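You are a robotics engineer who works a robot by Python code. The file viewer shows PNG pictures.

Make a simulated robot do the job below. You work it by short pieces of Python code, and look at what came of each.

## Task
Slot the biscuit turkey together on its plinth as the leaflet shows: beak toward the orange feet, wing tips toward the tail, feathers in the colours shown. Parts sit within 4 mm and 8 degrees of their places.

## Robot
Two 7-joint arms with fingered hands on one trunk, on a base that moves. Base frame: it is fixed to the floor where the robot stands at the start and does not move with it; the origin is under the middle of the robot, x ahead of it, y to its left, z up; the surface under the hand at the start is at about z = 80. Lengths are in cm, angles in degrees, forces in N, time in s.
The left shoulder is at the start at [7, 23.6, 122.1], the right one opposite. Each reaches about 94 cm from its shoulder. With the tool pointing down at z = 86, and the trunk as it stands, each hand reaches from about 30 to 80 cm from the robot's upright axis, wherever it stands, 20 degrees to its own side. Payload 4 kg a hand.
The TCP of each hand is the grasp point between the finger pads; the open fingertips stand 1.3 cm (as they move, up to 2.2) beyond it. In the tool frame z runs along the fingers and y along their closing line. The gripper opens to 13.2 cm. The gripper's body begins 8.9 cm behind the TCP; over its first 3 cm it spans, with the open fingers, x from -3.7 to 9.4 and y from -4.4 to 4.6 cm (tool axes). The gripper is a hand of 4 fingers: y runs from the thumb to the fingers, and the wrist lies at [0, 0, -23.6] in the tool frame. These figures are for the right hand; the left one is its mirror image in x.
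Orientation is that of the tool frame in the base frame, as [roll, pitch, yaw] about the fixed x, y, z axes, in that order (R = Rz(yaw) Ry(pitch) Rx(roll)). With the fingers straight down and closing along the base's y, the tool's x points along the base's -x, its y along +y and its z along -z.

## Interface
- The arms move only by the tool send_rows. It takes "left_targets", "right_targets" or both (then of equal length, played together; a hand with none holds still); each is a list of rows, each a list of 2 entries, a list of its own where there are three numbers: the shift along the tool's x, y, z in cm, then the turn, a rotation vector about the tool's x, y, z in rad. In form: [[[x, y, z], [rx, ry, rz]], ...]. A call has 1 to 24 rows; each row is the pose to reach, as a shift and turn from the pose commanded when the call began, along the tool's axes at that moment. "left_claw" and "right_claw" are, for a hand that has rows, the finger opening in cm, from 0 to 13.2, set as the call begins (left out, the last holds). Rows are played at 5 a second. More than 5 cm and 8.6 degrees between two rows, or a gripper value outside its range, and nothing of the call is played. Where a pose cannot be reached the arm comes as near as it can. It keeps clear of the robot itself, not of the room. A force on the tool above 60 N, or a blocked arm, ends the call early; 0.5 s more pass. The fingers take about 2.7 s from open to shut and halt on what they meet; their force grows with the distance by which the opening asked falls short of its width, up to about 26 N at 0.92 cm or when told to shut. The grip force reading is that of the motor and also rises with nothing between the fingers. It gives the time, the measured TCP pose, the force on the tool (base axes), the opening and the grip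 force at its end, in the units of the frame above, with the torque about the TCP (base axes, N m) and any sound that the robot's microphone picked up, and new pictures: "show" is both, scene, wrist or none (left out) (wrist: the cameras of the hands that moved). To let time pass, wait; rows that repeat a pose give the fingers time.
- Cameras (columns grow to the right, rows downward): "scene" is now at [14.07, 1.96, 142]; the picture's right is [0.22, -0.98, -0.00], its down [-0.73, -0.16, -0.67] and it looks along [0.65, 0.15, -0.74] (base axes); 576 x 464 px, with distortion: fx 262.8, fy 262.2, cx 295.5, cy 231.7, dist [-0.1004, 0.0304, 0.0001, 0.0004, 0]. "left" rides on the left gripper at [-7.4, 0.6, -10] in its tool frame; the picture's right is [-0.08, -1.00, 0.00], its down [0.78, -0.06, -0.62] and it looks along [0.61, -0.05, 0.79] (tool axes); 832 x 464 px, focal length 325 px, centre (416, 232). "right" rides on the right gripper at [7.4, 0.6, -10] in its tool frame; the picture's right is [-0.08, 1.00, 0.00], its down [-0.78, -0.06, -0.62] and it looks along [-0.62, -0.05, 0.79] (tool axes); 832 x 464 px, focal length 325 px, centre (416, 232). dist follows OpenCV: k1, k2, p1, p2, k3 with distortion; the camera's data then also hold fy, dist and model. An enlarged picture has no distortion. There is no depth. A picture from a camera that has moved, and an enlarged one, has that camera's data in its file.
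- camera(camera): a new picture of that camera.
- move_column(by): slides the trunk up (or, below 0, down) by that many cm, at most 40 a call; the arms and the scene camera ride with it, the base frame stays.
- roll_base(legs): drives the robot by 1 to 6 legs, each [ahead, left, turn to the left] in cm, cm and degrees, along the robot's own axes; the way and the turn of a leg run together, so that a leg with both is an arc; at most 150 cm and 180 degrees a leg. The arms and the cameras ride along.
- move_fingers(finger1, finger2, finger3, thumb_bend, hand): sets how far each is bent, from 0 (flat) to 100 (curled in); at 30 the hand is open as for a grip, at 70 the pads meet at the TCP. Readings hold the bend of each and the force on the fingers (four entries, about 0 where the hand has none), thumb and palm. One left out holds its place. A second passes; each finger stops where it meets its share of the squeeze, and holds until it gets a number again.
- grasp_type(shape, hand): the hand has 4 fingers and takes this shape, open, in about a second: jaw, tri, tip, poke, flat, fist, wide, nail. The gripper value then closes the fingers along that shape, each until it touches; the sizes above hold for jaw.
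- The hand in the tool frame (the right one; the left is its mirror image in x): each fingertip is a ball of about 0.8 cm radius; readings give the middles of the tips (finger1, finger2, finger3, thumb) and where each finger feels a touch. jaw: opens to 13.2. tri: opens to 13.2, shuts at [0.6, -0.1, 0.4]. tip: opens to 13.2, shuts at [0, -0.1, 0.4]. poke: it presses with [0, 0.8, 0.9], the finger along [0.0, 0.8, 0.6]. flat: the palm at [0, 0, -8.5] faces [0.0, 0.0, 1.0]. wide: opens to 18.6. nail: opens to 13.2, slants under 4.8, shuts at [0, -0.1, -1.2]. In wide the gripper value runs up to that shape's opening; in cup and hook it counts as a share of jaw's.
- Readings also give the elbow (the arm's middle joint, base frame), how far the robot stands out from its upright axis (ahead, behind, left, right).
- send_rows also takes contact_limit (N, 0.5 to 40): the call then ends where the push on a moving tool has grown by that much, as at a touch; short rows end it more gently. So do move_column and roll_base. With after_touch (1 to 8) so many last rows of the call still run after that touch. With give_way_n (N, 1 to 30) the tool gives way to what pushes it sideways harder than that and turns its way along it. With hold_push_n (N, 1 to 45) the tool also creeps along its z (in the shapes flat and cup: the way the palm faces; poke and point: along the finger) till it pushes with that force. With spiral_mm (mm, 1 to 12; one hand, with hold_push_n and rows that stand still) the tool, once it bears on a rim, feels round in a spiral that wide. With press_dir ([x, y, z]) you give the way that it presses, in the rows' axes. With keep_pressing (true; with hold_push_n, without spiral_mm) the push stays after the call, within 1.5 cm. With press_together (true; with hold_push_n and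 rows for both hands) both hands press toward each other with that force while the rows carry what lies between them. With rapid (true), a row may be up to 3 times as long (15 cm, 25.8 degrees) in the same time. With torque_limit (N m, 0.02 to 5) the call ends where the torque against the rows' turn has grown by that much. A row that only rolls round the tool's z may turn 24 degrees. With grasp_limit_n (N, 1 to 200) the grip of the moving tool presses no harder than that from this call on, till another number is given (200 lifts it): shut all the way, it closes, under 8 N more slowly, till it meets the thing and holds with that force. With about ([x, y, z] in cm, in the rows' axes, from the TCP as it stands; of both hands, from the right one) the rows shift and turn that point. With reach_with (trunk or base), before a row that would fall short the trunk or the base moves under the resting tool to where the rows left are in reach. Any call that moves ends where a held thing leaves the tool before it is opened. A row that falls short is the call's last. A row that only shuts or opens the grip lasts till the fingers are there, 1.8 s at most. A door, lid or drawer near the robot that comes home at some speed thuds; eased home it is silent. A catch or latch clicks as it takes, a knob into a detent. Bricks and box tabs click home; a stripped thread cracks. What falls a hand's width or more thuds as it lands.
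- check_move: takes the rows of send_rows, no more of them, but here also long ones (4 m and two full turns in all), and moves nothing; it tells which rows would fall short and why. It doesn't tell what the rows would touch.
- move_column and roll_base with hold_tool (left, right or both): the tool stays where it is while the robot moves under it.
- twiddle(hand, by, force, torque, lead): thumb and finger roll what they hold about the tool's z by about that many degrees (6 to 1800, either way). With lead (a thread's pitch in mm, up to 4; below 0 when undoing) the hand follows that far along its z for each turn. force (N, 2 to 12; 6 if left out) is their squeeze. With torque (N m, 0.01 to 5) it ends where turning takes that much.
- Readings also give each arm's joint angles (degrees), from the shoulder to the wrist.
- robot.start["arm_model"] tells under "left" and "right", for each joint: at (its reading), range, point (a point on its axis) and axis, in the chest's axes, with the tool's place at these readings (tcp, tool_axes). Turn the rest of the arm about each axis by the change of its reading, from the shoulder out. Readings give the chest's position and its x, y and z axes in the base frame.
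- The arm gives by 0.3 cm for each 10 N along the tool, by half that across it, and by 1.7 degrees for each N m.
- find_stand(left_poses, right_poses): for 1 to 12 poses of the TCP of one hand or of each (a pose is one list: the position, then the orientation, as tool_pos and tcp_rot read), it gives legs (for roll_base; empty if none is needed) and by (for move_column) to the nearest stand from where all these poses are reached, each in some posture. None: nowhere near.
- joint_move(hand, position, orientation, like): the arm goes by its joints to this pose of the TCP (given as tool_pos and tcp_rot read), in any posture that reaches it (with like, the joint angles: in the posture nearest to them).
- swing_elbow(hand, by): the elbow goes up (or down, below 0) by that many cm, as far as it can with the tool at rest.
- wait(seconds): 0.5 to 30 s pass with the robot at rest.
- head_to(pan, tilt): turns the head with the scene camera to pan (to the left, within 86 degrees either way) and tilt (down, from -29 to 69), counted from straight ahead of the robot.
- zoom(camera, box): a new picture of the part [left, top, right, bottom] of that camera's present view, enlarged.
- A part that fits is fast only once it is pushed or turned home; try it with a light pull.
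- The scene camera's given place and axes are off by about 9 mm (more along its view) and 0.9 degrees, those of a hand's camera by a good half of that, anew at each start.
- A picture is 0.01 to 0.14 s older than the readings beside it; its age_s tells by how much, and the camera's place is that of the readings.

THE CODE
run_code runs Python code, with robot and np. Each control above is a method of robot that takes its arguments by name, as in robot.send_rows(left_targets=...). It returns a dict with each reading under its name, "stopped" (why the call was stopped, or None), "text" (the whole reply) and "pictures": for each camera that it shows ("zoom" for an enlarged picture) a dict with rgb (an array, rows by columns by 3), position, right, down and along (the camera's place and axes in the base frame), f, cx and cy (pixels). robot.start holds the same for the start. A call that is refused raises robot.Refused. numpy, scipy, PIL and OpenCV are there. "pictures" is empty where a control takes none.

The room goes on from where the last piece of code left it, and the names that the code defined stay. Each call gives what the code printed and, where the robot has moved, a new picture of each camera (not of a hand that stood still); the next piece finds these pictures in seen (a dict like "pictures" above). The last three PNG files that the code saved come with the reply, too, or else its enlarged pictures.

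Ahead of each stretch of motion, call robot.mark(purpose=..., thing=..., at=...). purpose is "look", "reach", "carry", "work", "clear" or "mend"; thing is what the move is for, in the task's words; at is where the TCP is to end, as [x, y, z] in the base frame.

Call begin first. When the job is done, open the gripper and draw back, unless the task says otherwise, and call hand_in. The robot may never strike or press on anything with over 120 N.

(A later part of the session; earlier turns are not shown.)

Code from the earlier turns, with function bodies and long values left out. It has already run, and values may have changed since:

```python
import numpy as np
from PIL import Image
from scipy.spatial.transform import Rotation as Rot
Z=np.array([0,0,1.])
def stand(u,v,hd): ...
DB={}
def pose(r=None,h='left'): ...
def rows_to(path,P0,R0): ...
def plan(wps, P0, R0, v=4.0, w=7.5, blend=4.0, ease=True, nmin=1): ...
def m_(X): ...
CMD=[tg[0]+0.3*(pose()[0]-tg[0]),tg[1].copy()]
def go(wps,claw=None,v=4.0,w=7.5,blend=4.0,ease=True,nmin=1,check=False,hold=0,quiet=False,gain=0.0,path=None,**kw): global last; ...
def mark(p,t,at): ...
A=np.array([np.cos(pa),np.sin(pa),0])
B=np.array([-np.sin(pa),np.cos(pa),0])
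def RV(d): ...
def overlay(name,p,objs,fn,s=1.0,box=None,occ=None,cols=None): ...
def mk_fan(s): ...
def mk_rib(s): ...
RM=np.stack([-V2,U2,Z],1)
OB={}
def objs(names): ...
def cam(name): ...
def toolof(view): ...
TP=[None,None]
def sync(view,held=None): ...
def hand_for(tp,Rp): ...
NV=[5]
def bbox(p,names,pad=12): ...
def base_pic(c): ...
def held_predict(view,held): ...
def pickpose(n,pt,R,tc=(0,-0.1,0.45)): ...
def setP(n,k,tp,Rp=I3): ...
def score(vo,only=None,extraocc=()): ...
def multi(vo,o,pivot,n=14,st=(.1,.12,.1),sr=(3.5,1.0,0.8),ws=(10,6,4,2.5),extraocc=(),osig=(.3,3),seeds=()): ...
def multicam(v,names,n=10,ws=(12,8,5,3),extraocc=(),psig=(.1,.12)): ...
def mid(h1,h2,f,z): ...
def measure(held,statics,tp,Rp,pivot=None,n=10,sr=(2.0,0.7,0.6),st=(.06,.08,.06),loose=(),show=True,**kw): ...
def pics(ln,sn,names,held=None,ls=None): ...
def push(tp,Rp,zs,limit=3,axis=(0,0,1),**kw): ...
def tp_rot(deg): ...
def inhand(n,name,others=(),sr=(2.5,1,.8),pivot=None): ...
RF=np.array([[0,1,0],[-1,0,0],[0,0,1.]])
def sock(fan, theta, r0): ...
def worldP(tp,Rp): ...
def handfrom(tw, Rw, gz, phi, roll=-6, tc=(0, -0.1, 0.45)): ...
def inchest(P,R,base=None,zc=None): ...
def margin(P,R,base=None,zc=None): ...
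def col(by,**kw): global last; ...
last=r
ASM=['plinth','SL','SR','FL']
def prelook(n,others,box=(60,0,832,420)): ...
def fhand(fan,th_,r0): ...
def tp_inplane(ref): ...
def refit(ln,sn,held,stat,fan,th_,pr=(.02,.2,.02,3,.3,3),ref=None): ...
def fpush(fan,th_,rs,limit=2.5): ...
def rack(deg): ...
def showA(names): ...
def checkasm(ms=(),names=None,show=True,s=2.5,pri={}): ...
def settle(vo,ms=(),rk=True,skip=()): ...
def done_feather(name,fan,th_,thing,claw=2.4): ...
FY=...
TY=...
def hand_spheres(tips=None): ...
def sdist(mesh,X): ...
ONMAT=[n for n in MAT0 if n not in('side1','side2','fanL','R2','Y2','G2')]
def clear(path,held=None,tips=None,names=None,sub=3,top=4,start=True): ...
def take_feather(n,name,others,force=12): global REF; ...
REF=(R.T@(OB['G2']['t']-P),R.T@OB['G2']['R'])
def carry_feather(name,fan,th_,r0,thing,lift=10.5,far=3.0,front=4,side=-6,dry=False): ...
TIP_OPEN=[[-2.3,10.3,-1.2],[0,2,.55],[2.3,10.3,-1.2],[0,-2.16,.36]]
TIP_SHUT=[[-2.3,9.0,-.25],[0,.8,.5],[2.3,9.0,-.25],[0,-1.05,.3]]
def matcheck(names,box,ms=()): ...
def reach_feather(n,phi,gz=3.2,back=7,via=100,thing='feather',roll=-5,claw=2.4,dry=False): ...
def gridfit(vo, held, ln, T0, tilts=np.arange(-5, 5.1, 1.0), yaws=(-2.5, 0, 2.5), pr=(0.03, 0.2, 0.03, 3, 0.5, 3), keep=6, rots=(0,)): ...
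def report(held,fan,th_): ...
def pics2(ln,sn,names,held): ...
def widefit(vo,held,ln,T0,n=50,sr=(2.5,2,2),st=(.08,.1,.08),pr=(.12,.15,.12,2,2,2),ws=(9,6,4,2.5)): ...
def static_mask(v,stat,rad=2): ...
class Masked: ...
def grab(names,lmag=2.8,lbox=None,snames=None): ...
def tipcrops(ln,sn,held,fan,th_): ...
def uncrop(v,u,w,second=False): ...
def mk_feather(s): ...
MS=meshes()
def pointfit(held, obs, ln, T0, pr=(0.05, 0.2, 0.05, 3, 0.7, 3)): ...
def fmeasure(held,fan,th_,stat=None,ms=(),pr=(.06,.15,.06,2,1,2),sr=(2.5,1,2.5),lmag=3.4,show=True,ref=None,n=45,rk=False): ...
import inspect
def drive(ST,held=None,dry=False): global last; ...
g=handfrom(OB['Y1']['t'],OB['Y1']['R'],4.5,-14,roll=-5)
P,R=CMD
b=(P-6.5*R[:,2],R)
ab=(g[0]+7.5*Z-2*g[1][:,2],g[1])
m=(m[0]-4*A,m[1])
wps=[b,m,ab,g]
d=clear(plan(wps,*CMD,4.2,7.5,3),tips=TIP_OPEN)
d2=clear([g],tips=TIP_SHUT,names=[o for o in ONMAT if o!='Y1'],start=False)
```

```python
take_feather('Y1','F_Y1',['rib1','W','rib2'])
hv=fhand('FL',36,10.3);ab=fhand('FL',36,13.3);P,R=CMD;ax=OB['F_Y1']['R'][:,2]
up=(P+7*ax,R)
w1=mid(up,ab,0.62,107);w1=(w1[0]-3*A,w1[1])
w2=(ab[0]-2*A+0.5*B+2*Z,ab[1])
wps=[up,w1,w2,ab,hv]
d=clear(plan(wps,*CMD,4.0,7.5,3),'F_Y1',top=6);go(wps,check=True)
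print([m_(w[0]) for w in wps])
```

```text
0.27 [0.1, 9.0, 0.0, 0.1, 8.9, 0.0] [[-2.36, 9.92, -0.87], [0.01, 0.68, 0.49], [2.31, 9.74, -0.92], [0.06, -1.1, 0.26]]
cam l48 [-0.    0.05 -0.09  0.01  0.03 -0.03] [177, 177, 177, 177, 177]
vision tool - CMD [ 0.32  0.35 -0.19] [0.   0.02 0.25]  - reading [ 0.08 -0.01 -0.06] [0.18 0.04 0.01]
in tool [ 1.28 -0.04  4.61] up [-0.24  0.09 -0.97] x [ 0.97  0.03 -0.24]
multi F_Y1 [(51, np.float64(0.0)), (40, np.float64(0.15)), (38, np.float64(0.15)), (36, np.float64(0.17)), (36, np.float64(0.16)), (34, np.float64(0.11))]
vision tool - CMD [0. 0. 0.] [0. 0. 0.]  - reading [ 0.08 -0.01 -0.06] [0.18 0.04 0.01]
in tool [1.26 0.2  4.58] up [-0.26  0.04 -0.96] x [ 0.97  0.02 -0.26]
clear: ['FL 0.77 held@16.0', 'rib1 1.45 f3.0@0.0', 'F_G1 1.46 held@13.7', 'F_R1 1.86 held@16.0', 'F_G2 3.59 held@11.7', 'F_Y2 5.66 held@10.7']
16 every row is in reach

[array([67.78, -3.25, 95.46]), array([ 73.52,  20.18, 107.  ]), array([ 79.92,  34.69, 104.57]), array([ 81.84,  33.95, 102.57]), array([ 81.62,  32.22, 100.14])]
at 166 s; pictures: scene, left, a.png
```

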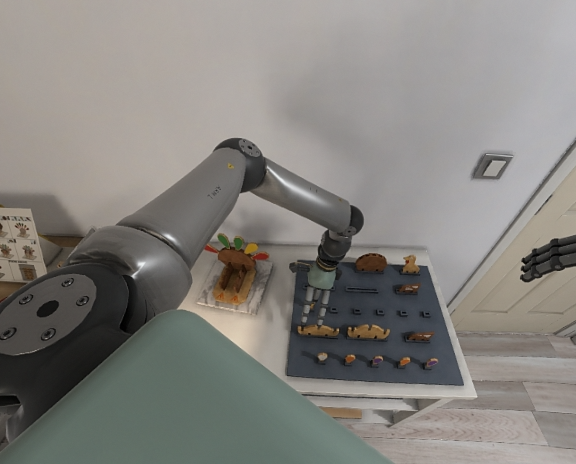

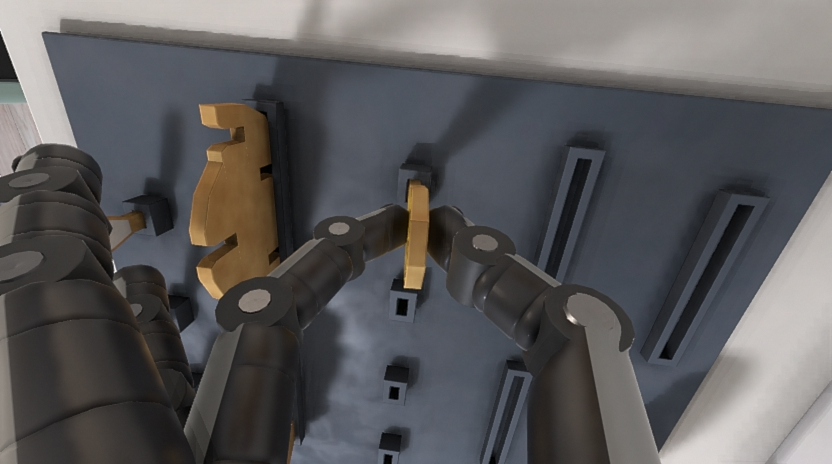

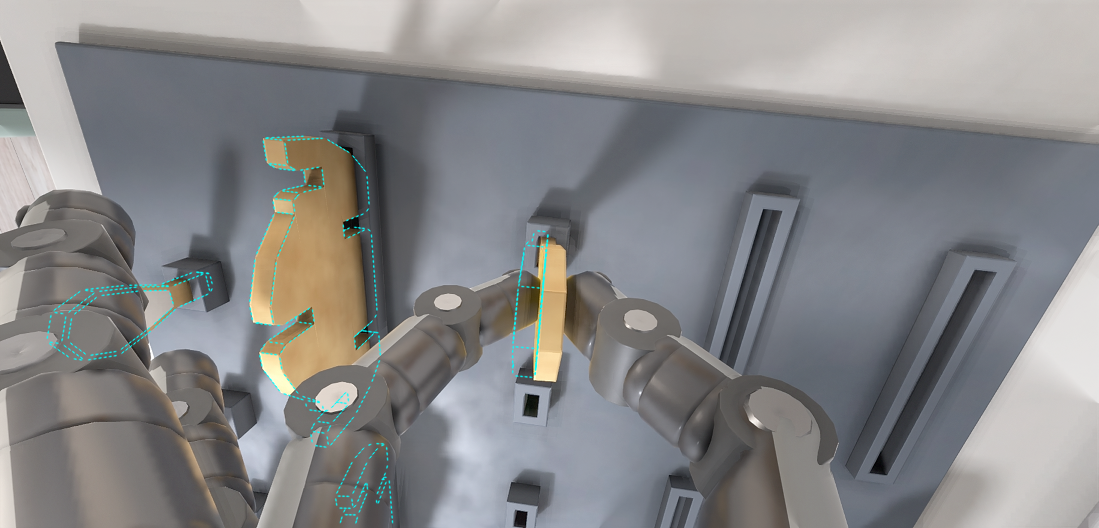

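```python
ln='l%d'%NV[0];P,R=toolof(ln)
def seeds_mid(name,ref,gz,ys=(-0.15,-0.25),rolls=(-5,-2.5,0,2.5),yaws=(-3,0,3)):
    out=[];P,R=CMD
    for y in ys:
        for ro in rolls:
            for ya in yaws:
                Rt=ref[1]@RV([ro,0,ya]);c=ref[0]+ref[1]@np.array([0,0,gz]);c=np.array([c[0],y,c[2]]);t=c-Rt@np.array([0,0,gz])
                out.append((R@Rt,P+R@t))
    return out
multi({ln:['F_Y1']},'F_Y1',[0,0,4.5],n=0,seeds=seeds_mid('F_Y1',REF,4.5),ws=(6,4,2.5),osig=(.1,3))
sync(ln,'F_Y1');tp_inplane(REF);held_predict(ln,'F_Y1');print(TP)
overlay(ln,cam(ln),objs(['F_Y1']),'a.png',2,[780,330,1060,680])
```

```text
multi F_Y1 [(103, np.float64(0.0)), (101, np.float64(0.17)), (100, np.float64(0.17)), (98, np.float64(0.04)), (93, np.float64(0.05)), (69, np.float64(0.07))]
vision tool - CMD [0. 0. 0.] [0. 0. 0.]  - reading [ 0.08 -0.01 -0.06] [0.18 0.04 0.01]
in tool [ 1.26 -0.32  4.53] up [-0.24  0.03 -0.97] x [ 0.97  0.   -0.24]
[array([ 1.28, -0.33,  4.59]), array([[ 0.97, -0.  , -0.24],
       [ 0.  , -1.  ,  0.03],
       [-0.24, -0.03, -0.97]])]
at 166 s; pictures: a.png
```

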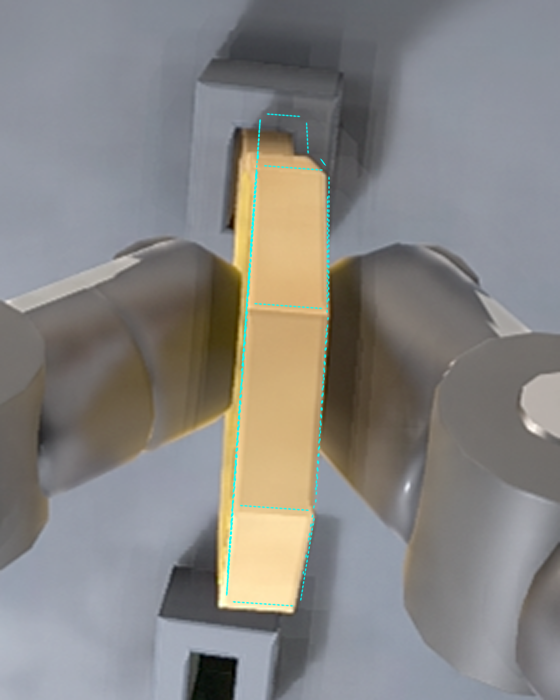

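```python
up=(CMD[0]+7*Z,CMD[1])
TP[1]=TP[1]@RV([-3,0,0]) if (TP[1]@RV([-3,0,0]))[1,2]>TP[1][1,2] else TP[1]@RV([3,0,0]);TP[0][1]=-0.5;print(TP[1][:,2])
hv=fhand('FL',36,10.3);ab=fhand('FL',36,13.3)
w1=mid(up,ab,0.62,107);w1=(w1[0]-3*A,w1[1])
w2=(ab[0]-2*A+0.5*B+2*Z,ab[1])
wps=[up,w1,w2,ab,hv]
d=clear(plan(wps,*CMD,4.0,7.5,3),'F_Y1',top=6);go(wps,check=True)
if d>0.5:
    mark('carry','yellow feather',hv[0]);r=go(wps,blend=3)
    ln,sn=fmeasure('F_Y1','FL',36,ms=['F_R1'])
```

```text
[-0.24  0.08 -0.97]
clear: ['FL 0.77 held@16.0', 'rib1 1.45 f3.0@0.0', 'F_G1 1.46 held@13.7', 'F_R1 1.86 held@16.0', 'F_G2 3.54 held@11.7', 'F_Y2 5.59 held@10.7']
16 every row is in reach

t 170.5 stop None P [ 66.99  55.43 100.4 ] uv [ 81.65  29.89 100.4 ] rot [175.5, -21.5, -80.1] F [0.1, -0.8, -0.3] T [0.04, -0.01, -0.01] w 0.24 gf 12.0 ff [0.0, 10.4, 0.0, 0.0, 10.4, 0.0] 
 q [97.8, 76.4, -125.0, 58.0, -69.5, 37.6, -85.2] chest z 140.03 ["left joints allow a turn about the tool's z of: [90.0, -260.0]"]
 M [ 80.78  32.16 100.4 ]  err [-0.34 -0.13  0.27] [-0.01 -0.11 -0.18]
cam l49 [ 0.09 -0.15  0.01  0.02  0.13 -0.16] [581, 581, 580, 579, 578]
SL [ 0.09  2.61 -0.94] [ 0.26 -0.05  0.04]
FL [ 4.24 -0.07  5.59] [ 0.18 -0.03  0.05]
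F_R1 in socket [-0.21  0.03  7.24] [ 0.51 -2.73 -0.25]
wide [(189, 0.0), (188, 0.02), (187, 0.05), (186, 0.03), (185, 0.03), (185, 0.06), (183, 0.04), (182, 0.02)]
vision tool - CMD [-0.25 -0.3   0.27] [0.06 0.12 0.06]  - reading [ 0.04 -0.07 -0.  ] [-0.06  0.03 -0.1 ]
in tool [ 1.33 -0.25  4.51] up [-0.25  0.04 -0.97] x [ 0.97  0.03 -0.24]
stem tip [ 0.46 -0.64  7.85] origin [ 0.47 -0.51 10.45] rot [-2.93 -0.   -1.54]
at 171 s; pictures: scene, left, a.png
```

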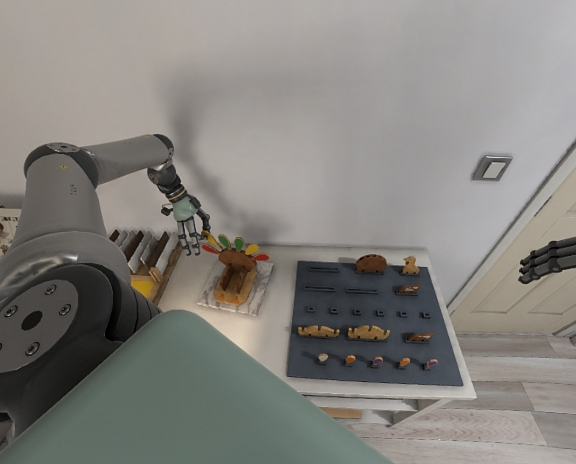

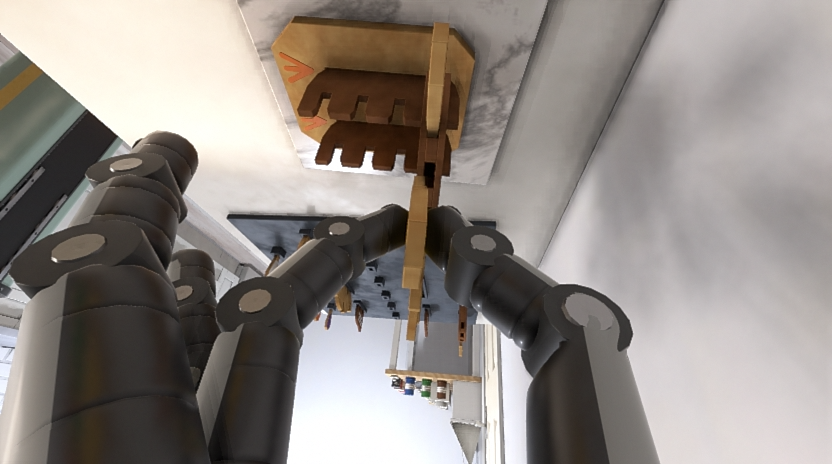

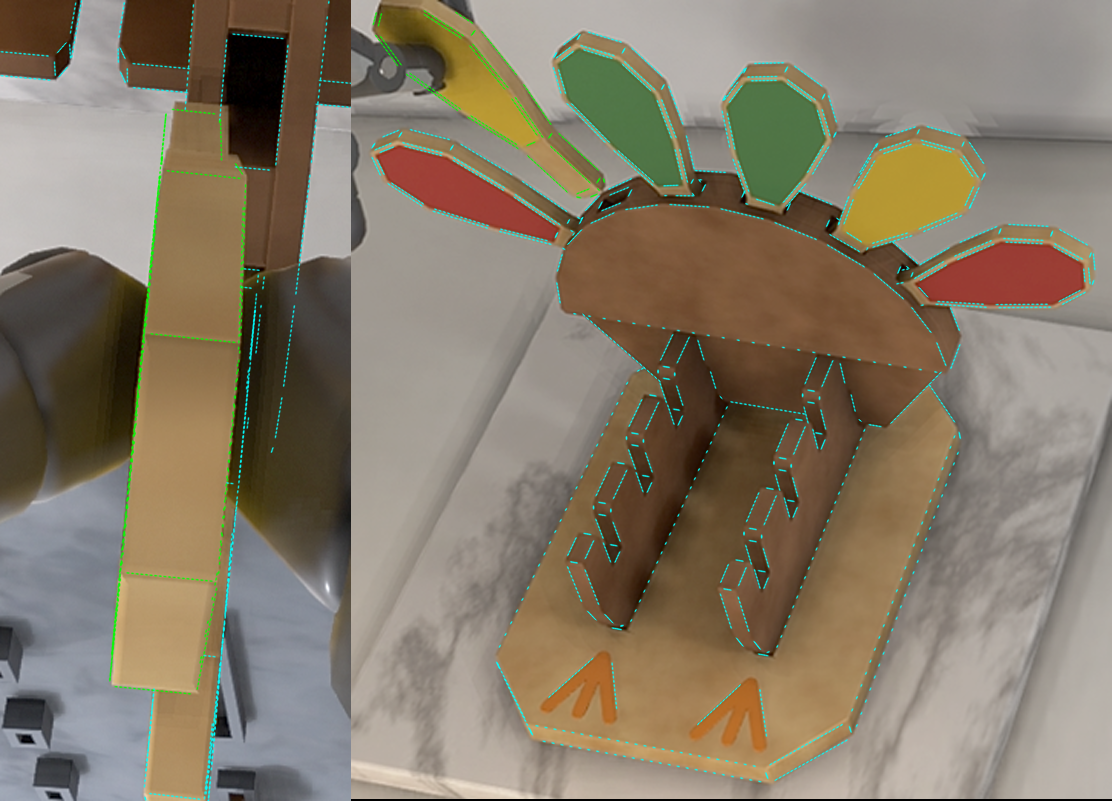

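```python
mark('work','yellow feather',fhand('FL',36,7.2)[0])
r=fpush('FL',36,(10.3,10.1,9.95),limit=2.2)
ln,sn=fmeasure('F_Y1','FL',36,n=25)
```

```text
t 171.6 stop None P [67.28 55.38 99.67] uv [81.91 29.74 99.67] rot [177.3, -21.7, -78.1] F [-0.8, 0.6, 0.2] T [0.01, 0.01, -0.01] w 0.24 gf 12.1 ff [0.0, 10.5, 0.1, 0.0, 10.6, 0.0] 
 q [96.6, 79.1, -122.9, 61.4, -65.6, 35.3, -80.7] chest z 140.03 ["left joints allow a turn about the tool's z of: [90.0, -260.0]"]
 M [81.04 32.02 99.67]  err [-0.02 -0.11 -0.05] [0.14 0.13 0.29]
cam l50 [ 0.04 -0.18 -0.05  0.05  0.02 -0.21] [789, 789, 789, 789, 788]
SL [ 0.09  2.61 -0.93] [ 0.32 -0.06  0.02]
FL [ 4.24 -0.06  5.58] [-0.11  0.03  0.13]
wide [(122, 0.0), (121, 0.01), (121, 0.01), (121, 0.0), (121, 0.01), (121, 0.02), (120, 0.01), (120, 0.02)]
vision tool - CMD [ 0.04 -0.13 -0.07] [-0.05 -0.32 -0.16]  - reading [ 0.03 -0.02 -0.02] [ 0.05 -0.06  0.05]
in tool [ 1.24 -0.31  4.51] up [-0.23  0.05 -0.97] x [ 0.97  0.03 -0.23]
stem tip [0.02 0.1  7.24] origin [0.06 0.08 9.84] rot [ 0.62  0.87 -0.05]
at 172 s; pictures: scene, left, a.png
```

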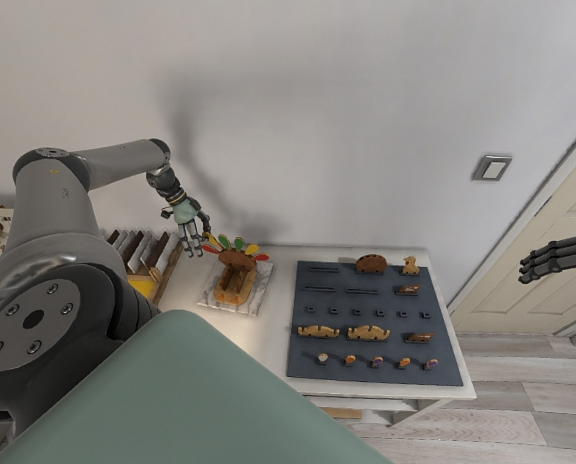

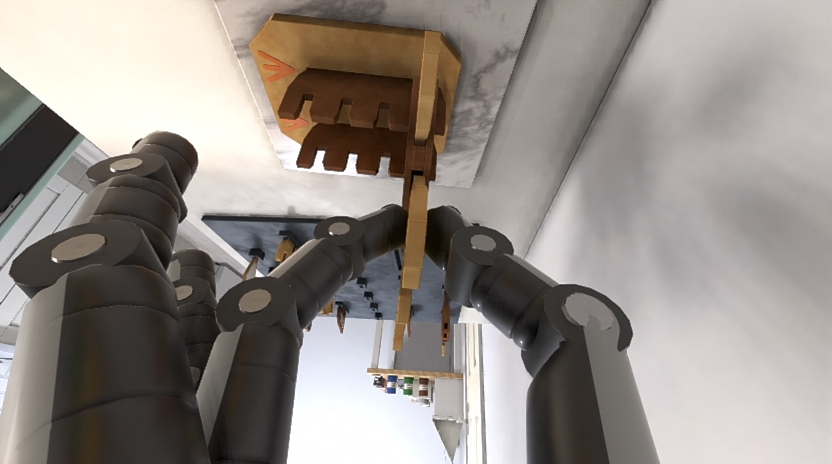

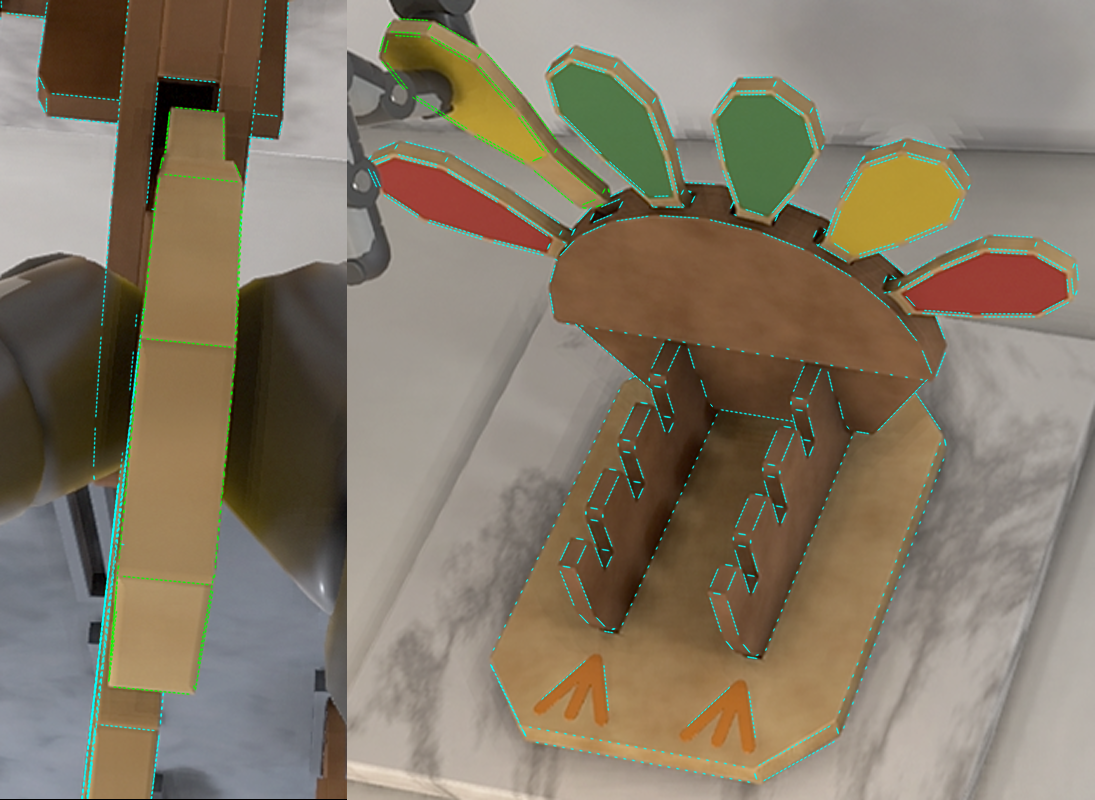

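```python
r=fpush('FL',36,(9.7,9.45,9.2,8.8,8.4,8.0,7.6,7.35,7.2),limit=2.2)
ln,sn=fmeasure('F_Y1','FL',36,n=25,rk=True)
```

```text
t 173.7 stop None P [67.43 54.07 97.38] uv [81.61 28.46 97.38] rot [176.6, -22.4, -78.1] F [0.2, -0.2, -0.1] T [0.01, 0.01, 0.0] w 0.24 gf 12.5 ff [0.0, 10.6, 0.0, 0.0, 10.7, 0.1] 
 q [91.8, 77.5, -122.3, 61.7, -60.8, 36.8, -77.7] chest z 140.03 ["left joints allow a turn about the tool's z of: [100.0, -260.0]"]
 M [80.78 30.73 97.38]  err [-0.08  0.17 -0.06] [-0.16 -0.12 -0.08]
cam l51 [ 0.22 -0.14 -0.02 -0.03  0.18 -0.29] [770, 763, 748, 596, 499]
rack -0.1
SL [ 0.1   2.61 -0.93] [ 0.5   0.08 -0.  ]
FL [ 4.25 -0.08  5.57] [-0.17  0.1   0.16]
wide [(181, 0.0), (181, 0.03), (180, 0.03), (180, 0.05), (179, 0.02), (179, 0.07), (178, 0.05), (178, 0.03)]
vision tool - CMD [-0.06  0.06 -0.09] [ 0.16  0.41 -0.12]  - reading [ 0.07 -0.08 -0.03] [ 0.08  0.22 -0.13]
in tool [ 1.33 -0.24  4.44] up [-0.26  0.04 -0.97] x [ 0.97  0.04 -0.26]
stem tip [ 0.01 -0.19  4.63] origin [-0.04 -0.15  7.23] rot [-0.72 -1.08 -0.58]
at 174 s; pictures: scene, left, a.png
```

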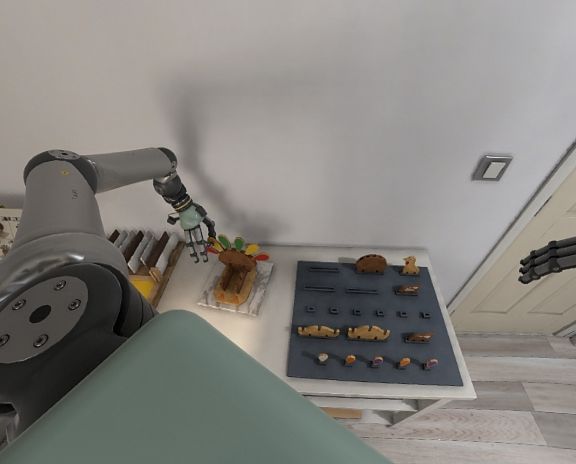

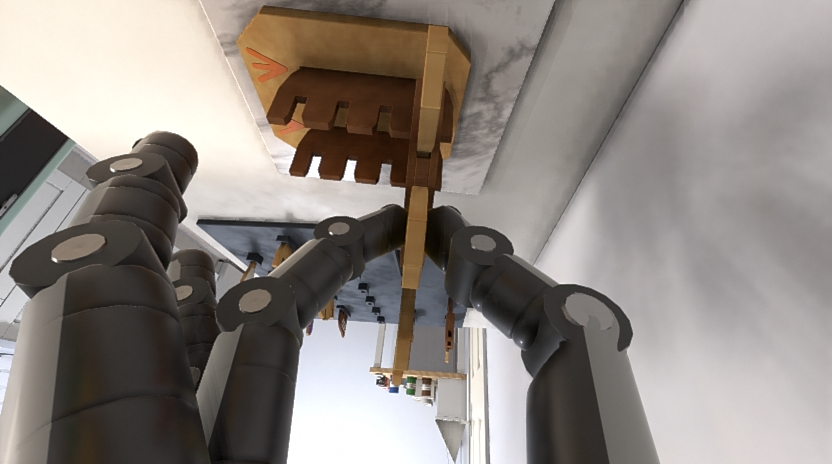

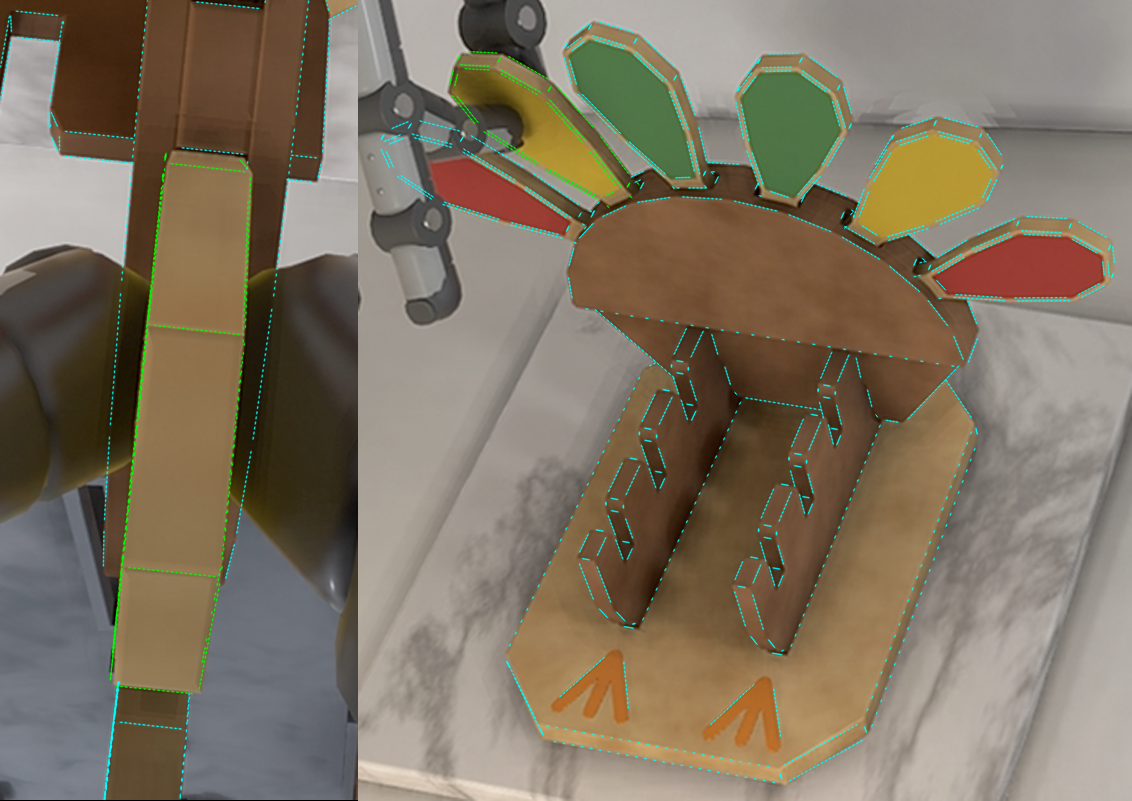

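```python
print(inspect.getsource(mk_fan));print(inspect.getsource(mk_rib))
print(FY);print(TY)
b=bbox(base_pic('scene'),['fanS','head','wing1'],6);print(b)
cx,cy=(b[0]+b[2])/2,(b[1]+b[3])/2
matcheck(['fanS','head','wing1'],[cx-48,cy-38.6,cx+47.9,cy+38.5],ms=['fanS'])
sn='s%d'%NV[0];Image.fromarray(DB[sn]['rgb']).resize((1152,928),Image.LANCZOS).save('a.png')
```

```text
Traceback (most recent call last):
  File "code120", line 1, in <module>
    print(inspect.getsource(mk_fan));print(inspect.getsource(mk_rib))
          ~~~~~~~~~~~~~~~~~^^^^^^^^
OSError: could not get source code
at 174 s; pictures: none, as the robot has not moved
```

```python
for k in ('fanS','rib'):
    for poly,y0,y1,Rl,b,_ in MS[k].pr[:4]:
        print(k,np.round(poly,2).tolist(),y0,y1)
print(FY);print(TY)
b=bbox(base_pic('scene'),['fanS','head','wing1'],6);print(b)
cx,cy=(b[0]+b[2])/2,(b[1]+b[3])/2
matcheck(['fanS','head','wing1'],[cx-48,cy-38.6,cx+47.9,cy+38.5],ms=['fanS'])
sn='s%d'%NV[0];Image.fromarray(DB[sn]['rgb']).resize((1152,928),Image.LANCZOS).save('a.png')
```

```text
fanS [[5.58, 0.23], [5.58, 0.0], [5.39, 1.44], [4.83, 2.79], [3.94, 3.94], [2.79, 4.83], [1.44, 5.39], [0.0, 5.58], [-1.44, 5.39], [-2.79, 4.83], [-3.94, 3.94], [-4.83, 2.79], [-5.39, 1.44], [-5.58, 0.0], [-5.58, 0.23]] -0.7507839641847313 0.7507839641847313
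fanS [[2.04, -4.2], [2.24, -3.85], [2.24, -2.18], [2.94, -2.18], [2.94, -3.85], [3.14, -4.2], [3.99, -4.2], [5.66, 0.23], [-5.66, 0.23], [-3.99, -4.2], [-3.14, -4.2], [-2.94, -3.85], [-2.94, -2.18], [-2.24, -2.18], [-2.24, -3.85], [-2.04, -4.2]] -0.34564792076780326 0.34564792076780326
rib [[2.04, 0.0], [2.24, 0.35], [2.24, 2.22], [2.95, 2.22], [2.95, 0.35], [3.15, 0.0], [4.6, 0.0], [5.47, 1.16], [6.09, 2.83], [6.09, 5.02], [5.34, 5.02], [5.15, 4.61], [5.15, 3.22], [4.44, 3.22], [4.44, 4.61], [4.24, 5.02], [3.79, 5.02], [2.6, 6.21], [1.2, 6.82], [0.55, 6.82], [0.36, 6.42], [0.36, 4.82], [-0.36, 4.82], [-0.36, 6.42], [-0.55, 6.82], [-1.2, 6.82], [-2.6, 6.21], [-3.79, 5.02], [-4.24, 5.02], [-4.44, 4.61], [-4.44, 3.22], [-5.15, 3.22], [-5.15, 4.61], [-5.34, 5.02], [-6.09, 5.02], [-6.09, 2.83], [-5.47, 1.16], [-4.6, 0.0], [-3.15, 0.0], [-2.95, 0.35], [-2.95, 2.22], [-2.24, 2.22], [-2.24, 0.35], [-2.04, 0.0]] -0.35161066788526 0.35161066788526
[[ 0.8   0.5   2.45 -1.13  3.95 -4.15]
 [ 2.47  0.52  4.   -1.24  5.   -4.45]
 [ 4.95  0.5   5.6  -1.65  5.65 -4.9 ]
 [ 7.4   0.48  7.03 -1.87  5.95 -4.94]
 [ 9.4  -0.5   7.9  -2.3   6.2  -5.2 ]
 [10.3  -1.2   8.9  -3.08  6.7  -5.57]]
[[-9.   -0.5  -8.   -2.3  -6.3  -5.  ]
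 [-7.6   0.35 -7.12 -1.74 -6.   -4.79]
 [-4.3   0.4  -4.8  -1.7  -5.8  -4.6 ]
 [-2.7   0.35 -3.59 -1.59 -5.51 -4.41]
 [-1.05  0.3  -2.14 -1.52 -4.46 -4.01]]
[np.float64(349.47346319996774), np.float64(248.20949124736677), np.float64(426.92876693669166), np.float64(300.9628968241289)]
multi fanS [(88, np.float64(0.0)), (88, np.float64(0.02)), (88, np.float64(0.01)), (88, np.float64(0.02)), (88, np.float64(0.02)), (88, np.float64(0.01))]
fanS [ 83.59 -24.34  85.36] [ 0.14 -0.06 -0.17]
at 174 s; pictures: b.png, a.png
```

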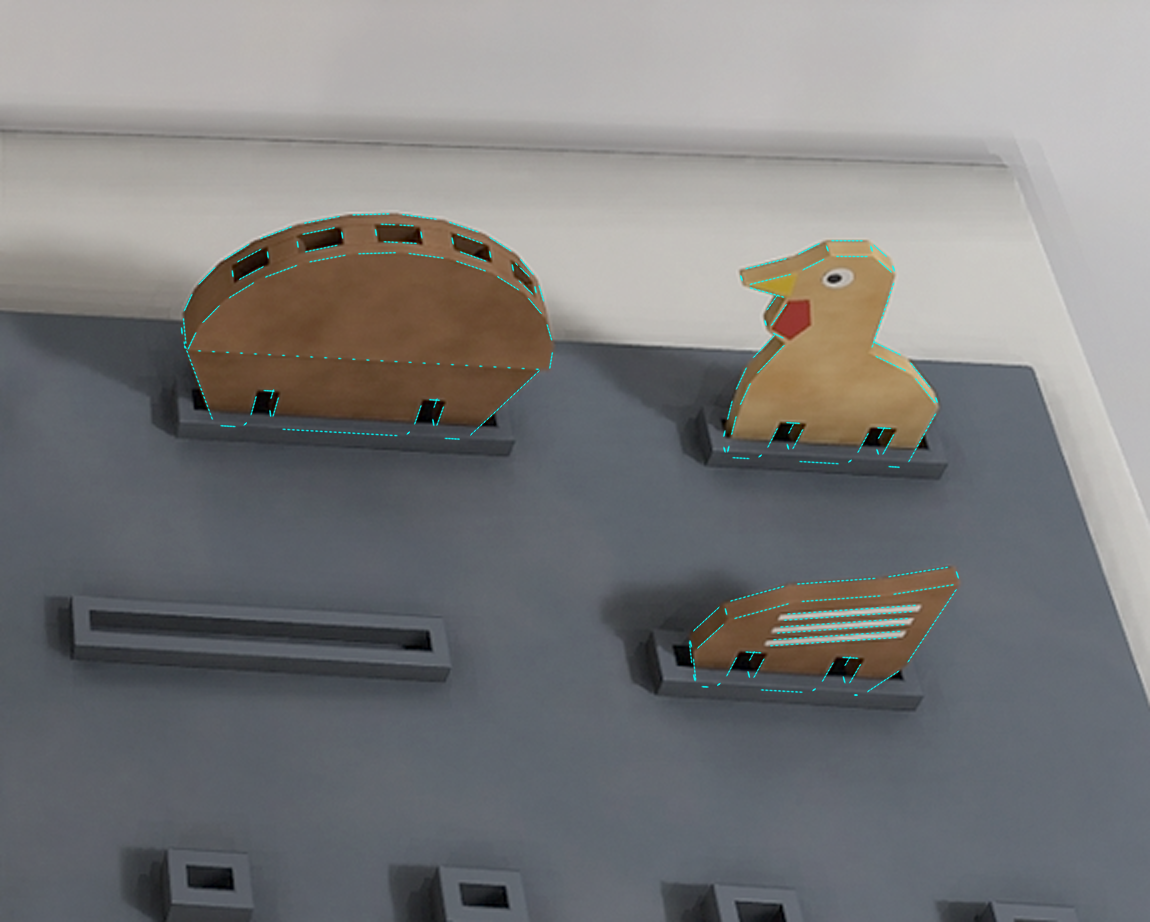

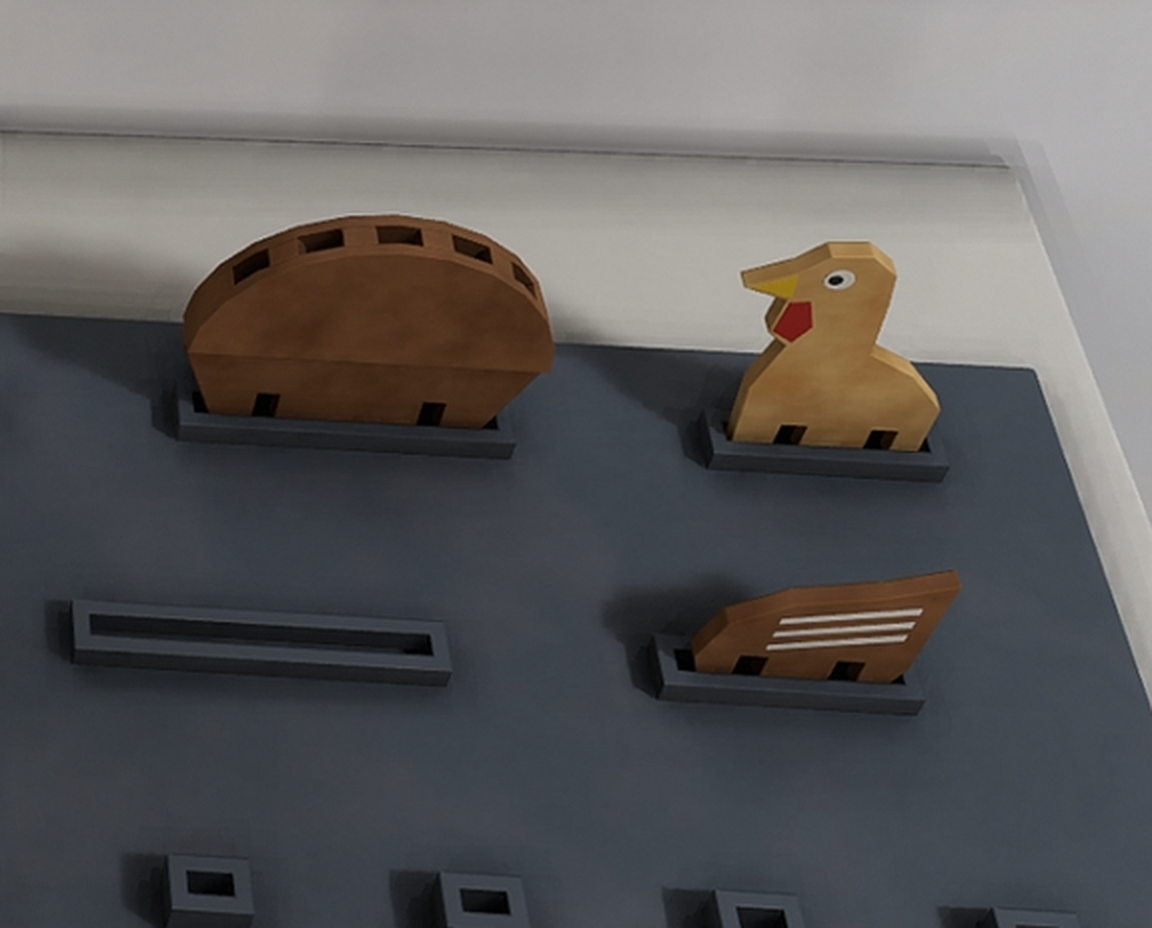

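```python
def edgehand(tw,Rw,gz,beta,dy=0.15,tc=(0,0.0,0.45)):
    # part frame: x to the right (-B), y back (+A), z up ; hand closes along part x, fingers on the left, tilted beta to the front
    Rh=Rw@np.stack([[0,-1,0],[-1,0,0],[0,0,-1.]],1)@RV([0,-beta,0])
    return tw+Rw@np.array([0,dy,gz])-Rh@np.array(tc),Rh
print(RF, RM.T@OB['fanS']['R'])
g=edgehand(OB['fanS']['t'],OB['fanS']['R'],0.9,60);print(RM.T@g[1])
for st in (None,stand(12.6,-8,-30),stand(12,-21,-21)):
  for zc in (140,130,120):
    print(st,zc)
    for beta in (35,45,55,65):
        g=edgehand(OB['fanS']['t'],OB['fanS']['R'],0.9,beta);r=[margin(*g,base=st,zc=zc),margin(g[0]+9*Z,g[1],base=st,zc=zc)]
        for z_ in (14,10,5.2):
            r.append(margin(*edgehand(*worldP(np.array([1.45,0,z_]),RF),0.9,beta),base=st,zc=zc))
        print('   ',beta,r)
```

```text
[[ 0.  1.  0.]
 [-1.  0.  0.]
 [ 0.  0.  1.]] [[ 1.  0. -0.]
 [-0.  1. -0.]
 [ 0.  0.  1.]]
[[-0.   -1.    0.  ]
 [-0.5   0.    0.87]
 [-0.87 -0.   -0.5 ]]
None 140
    35 [15, 15, 15, 15, 15]
    45 [15, 15, 6, 3, 6]
    55 [15, 15, 0, 0, 0]
    65 [15, 15, 6, 3, 0]
None 130
    35 [15, 15, 15, 15, 15]
    45 [15, 15, 10, 10, 6]
    55 [15, 15, 6, 0, 0]
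    65 [15, 15, 10, 10, 6]
None 120
    35 [15, 15, 10, 15, 15]
    45 [15, 15, 6, 10, 10]
    55 [15, 15, 6, 6, 6]
    65 [15, 15, 3, 6, 10]
[np.float64(14.547737661631615), np.float64(-3.335165502391914), -10.5] 140
    35 [15, 15, 10, 10, 6]
    45 [15, 15, 3, 0, 3]
    55 [15, 15, 0, 0, 0]
    65 [15, 15, 0, 0, 0]
[np.float64(14.547737661631615), np.float64(-3.335165502391914), -10.5] 130
    35 [15, 15, 15, 15, 10]
    45 [15, 15, 10, 6, 6]
    55 [15, 15, 6, 6, 0]
    65 [15, 15, 6, 6, 0]
[np.float64(14.547737661631615), np.float64(-3.335165502391914), -10.5] 120
    35 [15, 15, 15, 15, 15]
    45 [15, 15, 10, 10, 10]
    55 [15, 15, 10, 3, 6]
    65 [15, 15, 3, 10, 10]
[np.float64(18.32164193701533), np.float64(-15.789789002130494), -1.5] 140
    35 [15, 15, 3, 0, 3]
    45 [15, 15, 0, 0, 3]
    55 [15, 15, 0, 0, 3]
    65 [15, 15, 0, 0, 6]
[np.float64(18.32164193701533), np.float64(-15.789789002130494), -1.5] 130
    35 [15, 15, 6, 6, 3]
    45 [15, 15, 10, 10, 3]
    55 [15, 15, 10, 6, 0]
    65 [15, 15, 10, 3, 0]
[np.float64(18.32164193701533), np.float64(-15.789789002130494), -1.5] 120
    35 [15, 15, 10, 10, 6]
    45 [15, 15, 10, 6, 10]
    55 [15, 15, 6, 10, 10]
    65 [15, 15, 10, 10, 10]
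at 174 s; pictures: none, as the robot has not moved
```

```python
def chain(ps):
    r=robot.check_move(left_targets=rows_to(ps,*CMD));return r['text'].split('left fingertips')[0].strip()
TW=np.array([[-2.3,10.3,-1.2],[0,7.4,0.5],[2.3,10.3,-1.2],[0,-7.6,0.35]])
TG=np.array([[-2.3,10.3,-1.2],[0,6.2,0.5],[2.3,10.3,-1.2],[0,-6.4,0.35]])
P,R=CMD
for beta in (35,40,45,50):
    g=edgehand(OB['fanS']['t'],OB['fanS']['R'],0.9,beta)
    b=(P-6.5*R[:,2],R);ab=(g[0]-8*g[1][:,2]+2*Z,g[1])
    hs=[edgehand(*worldP(np.array([1.45,0,z_]),RF),0.9,beta) for z_ in (13,10,7.5,5.2)]
    print('beta',beta,chain([b,mid(b,ab,0.35,107),mid(b,ab,0.7,101),ab,g,(g[0]+8*Z,g[1]),mid(g,hs[0],0.5,98),(hs[0][0]-4*A,hs[0][1])]+hs))
    clear([ab,g],tips=TW,names=ONMAT,start=False,sub=8);clear(hs,tips=TW,names=ASM+['F_Y1'],start=False)
```

```text
beta 35 every row is in reach
clear: ['fanS 0.93 f2.1@1.0', 'head 2.16 f4.0@0.6', 'wing1 7.12 f4.1@1.0', 'rib2 13.48 box@1.0']
clear: ['F_R1 0.52 f1.0@2.7', 'F_G1 0.84 cam@3.0', 'FL 1.09 f2.0@3.0', 'F_Y1 1.10 f1.0@0.3']
beta 40 every row is in reach
clear: ['fanS 0.93 f2.1@1.0', 'head 2.26 f4.0@0.8', 'wing1 6.88 f4.1@0.9', 'rib2 12.33 box@0.9']
clear: ['F_R1 0.76 f1.0@2.7', 'FL 1.08 f2.0@3.0', 'F_Y1 1.27 f1.0@0.3', 'F_R2 1.32 f4.0@1.0']
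beta 45 every row is in reach
clear: ['fanS 0.92 f2.1@1.0', 'head 2.35 f4.0@0.8', 'wing1 6.63 f4.1@0.9', 'rib2 11.10 box@0.8']
clear: ['F_R1 1.00 f1.0@2.7', 'FL 1.08 f2.0@3.0', 'F_R2 1.33 f4.0@1.0', 'F_Y1 1.37 f2.0@0.3']
beta 50 left hand would fall short: row 8, 9, 10 (row 8: joint 3, 7 at its end (1 is at the shoulder); short by 8.8 cm and 2.0 degrees; another posture of the arm reaches the last pose; with reach_with the robot looks for a place from which the rows are in reach)
clear: ['fanS 0.93 f2.1@1.0', 'head 2.45 f4.0@0.8', 'wing1 6.30 f4.1@0.8', 'rib2 9.76 box@0.5']
clear: ['FL 1.08 f2.0@3.0', 'F_R1 1.25 f1.0@2.7', 'F_R2 1.34 f4.0@1.0', 'F_Y1 1.37 f2.0@0.3']
at 174 s; pictures: scene
```

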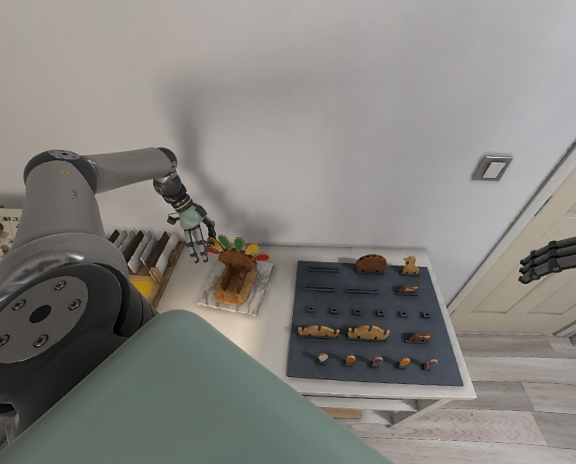

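```python
done_feather('F_Y1','FL',36,'yellow feather')
BETA=42
g=edgehand(OB['fanS']['t'],OB['fanS']['R'],0.9,BETA);P,R=CMD
b=(P-6.5*R[:,2],R);ab=(g[0]-6*g[1][:,2]+2*Z,g[1])
m=mid(b,ab,0.3,108);m=(m[0]-3*A,m[1])
wps=[b,m,ab,g];path=plan(wps,*CMD,4.2,7.5,3)
d=clear(path[:5],tips=TIP_OPEN);d2=clear(path[2:],tips=TW,start=False);go(wps,check=True)
print(np.array([m_(p[0]) for p in path]))
if min(d,d2)>0.5:
    mark('reach','small fan',g[0]);r=go(wps,claw=13.2,v=4.2,blend=3)
```

```text
clear: ['F_Y1 0.83 f4.0@0.0', 'F_R1 2.46 f4.0@0.0', 'F_G1 2.51 f4.0@3.7', 'FL 3.71 f4.0@0.0']
clear: ['fanS 0.93 f2.1@17.0', 'head 2.23 f4.0@15.7', 'F_Y2 6.26 f1.0@7.3', 'F_G1 6.76 f4.0@0.7']
20 every row is in reach

[[ 80.97  31.17  98.7 ]
 [ 81.28  32.24 101.77]
 [ 80.89  30.22 104.13]
 [ 80.08  26.43 105.18]
 [ 79.27  22.64 106.22]
 [ 78.46  18.85 107.26]
 [ 77.99  14.93 107.4 ]
 [ 78.08  11.13 106.13]
 [ 78.22   7.37 104.74]
 [ 78.36   3.61 103.35]
 [ 78.5   -0.15 101.96]
 [ 78.64  -3.91 100.58]
 [ 78.79  -7.67  99.19]
 [ 78.93 -11.44  97.8 ]
 [ 79.07 -15.2   96.41]
 [ 79.21 -18.96  95.02]
 [ 79.43 -22.64  93.53]
 [ 80.93 -24.32  90.61]
 [ 82.67 -24.33  87.83]
 [ 83.44 -24.34  86.59]]
t 180.5 stop None P [87.17  3.06 86.87] uv [ 83.19 -26.21  86.87] rot [-179.4, 42.6, -161.9] F [0.3, -0.7, -0.4] T [0.03, 0.01, -0.03] w 13.21 gf 0.0 ff [0.0, 0.0, 0.1, 0.1, 0.0, 0.0] 
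 q [74.1, 2.2, -125.6, 48.5, -47.7, -32.8, -95.4] chest z 139.86 ["left joints allow a turn about the tool's z of: [90.0, -360.0]"]
 M [ 83.89 -23.88  86.87]  err [0.45 0.46 0.28] [ 0.3  -0.46 -0.23]
at 181 s; pictures: scene, left
```

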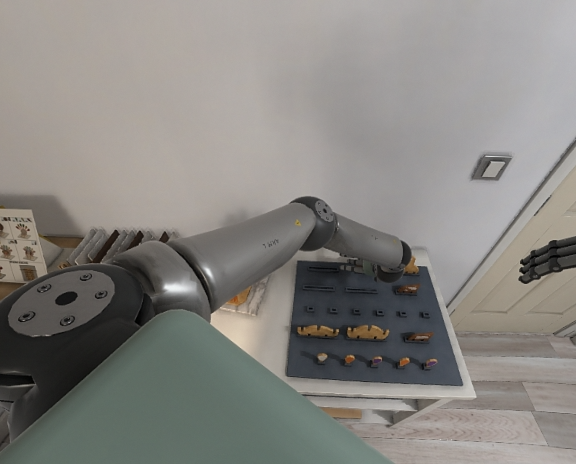

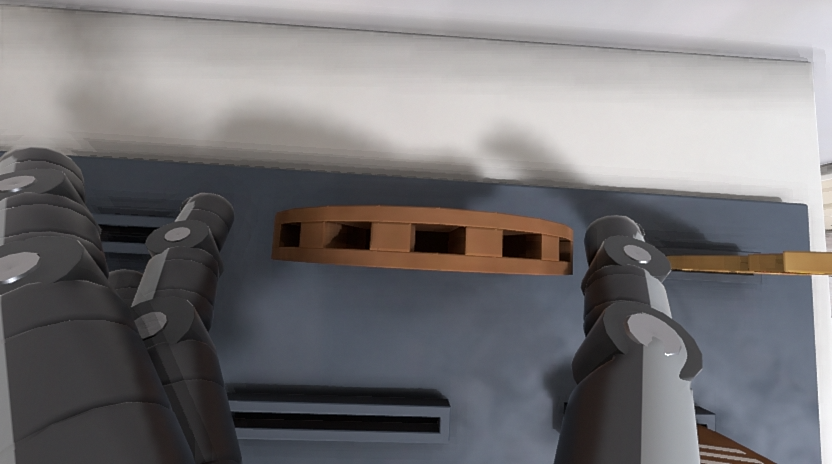

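```python
CMD[:]=pose()
ln=prelook('fanS',['head','wing1'],box=(150,100,832,464))
overlay(ln,cam(ln),objs(['fanS','head','wing1']),'a.png',1.0)
g=edgehand(OB['fanS']['t'],OB['fanS']['R'],0.9,BETA)
print('to go',m_(g[0])-m_(CMD[0]),np.degrees(Rot.from_matrix(CMD[1].T@g[1]).as_rotvec()),last['left_fingertips'])
```

```text
cam l53 [-0.18  0.08 -0.11  0.33 -0.22  0.03] [343, 296, 266, 262, 247]
vision tool - CMD [ 0.09  0.02 -0.11] [ 0.35 -0.2   0.14]  - reading [ 0.09  0.02 -0.11] [ 0.35 -0.2   0.14]
in tool [ 1.25 -0.44  0.77] up [-0.68 -0.   -0.73] x [ 0. -1.  0.]
to go [-0.54 -0.45 -0.18] [-0.01  0.75  0.15] [[-2.32, 10.31, -1.26], [-0.01, 7.41, 0.5], [2.3, 10.28, -1.27], [0.03, -7.63, 0.45]]
at 181 s; pictures: a.png
```

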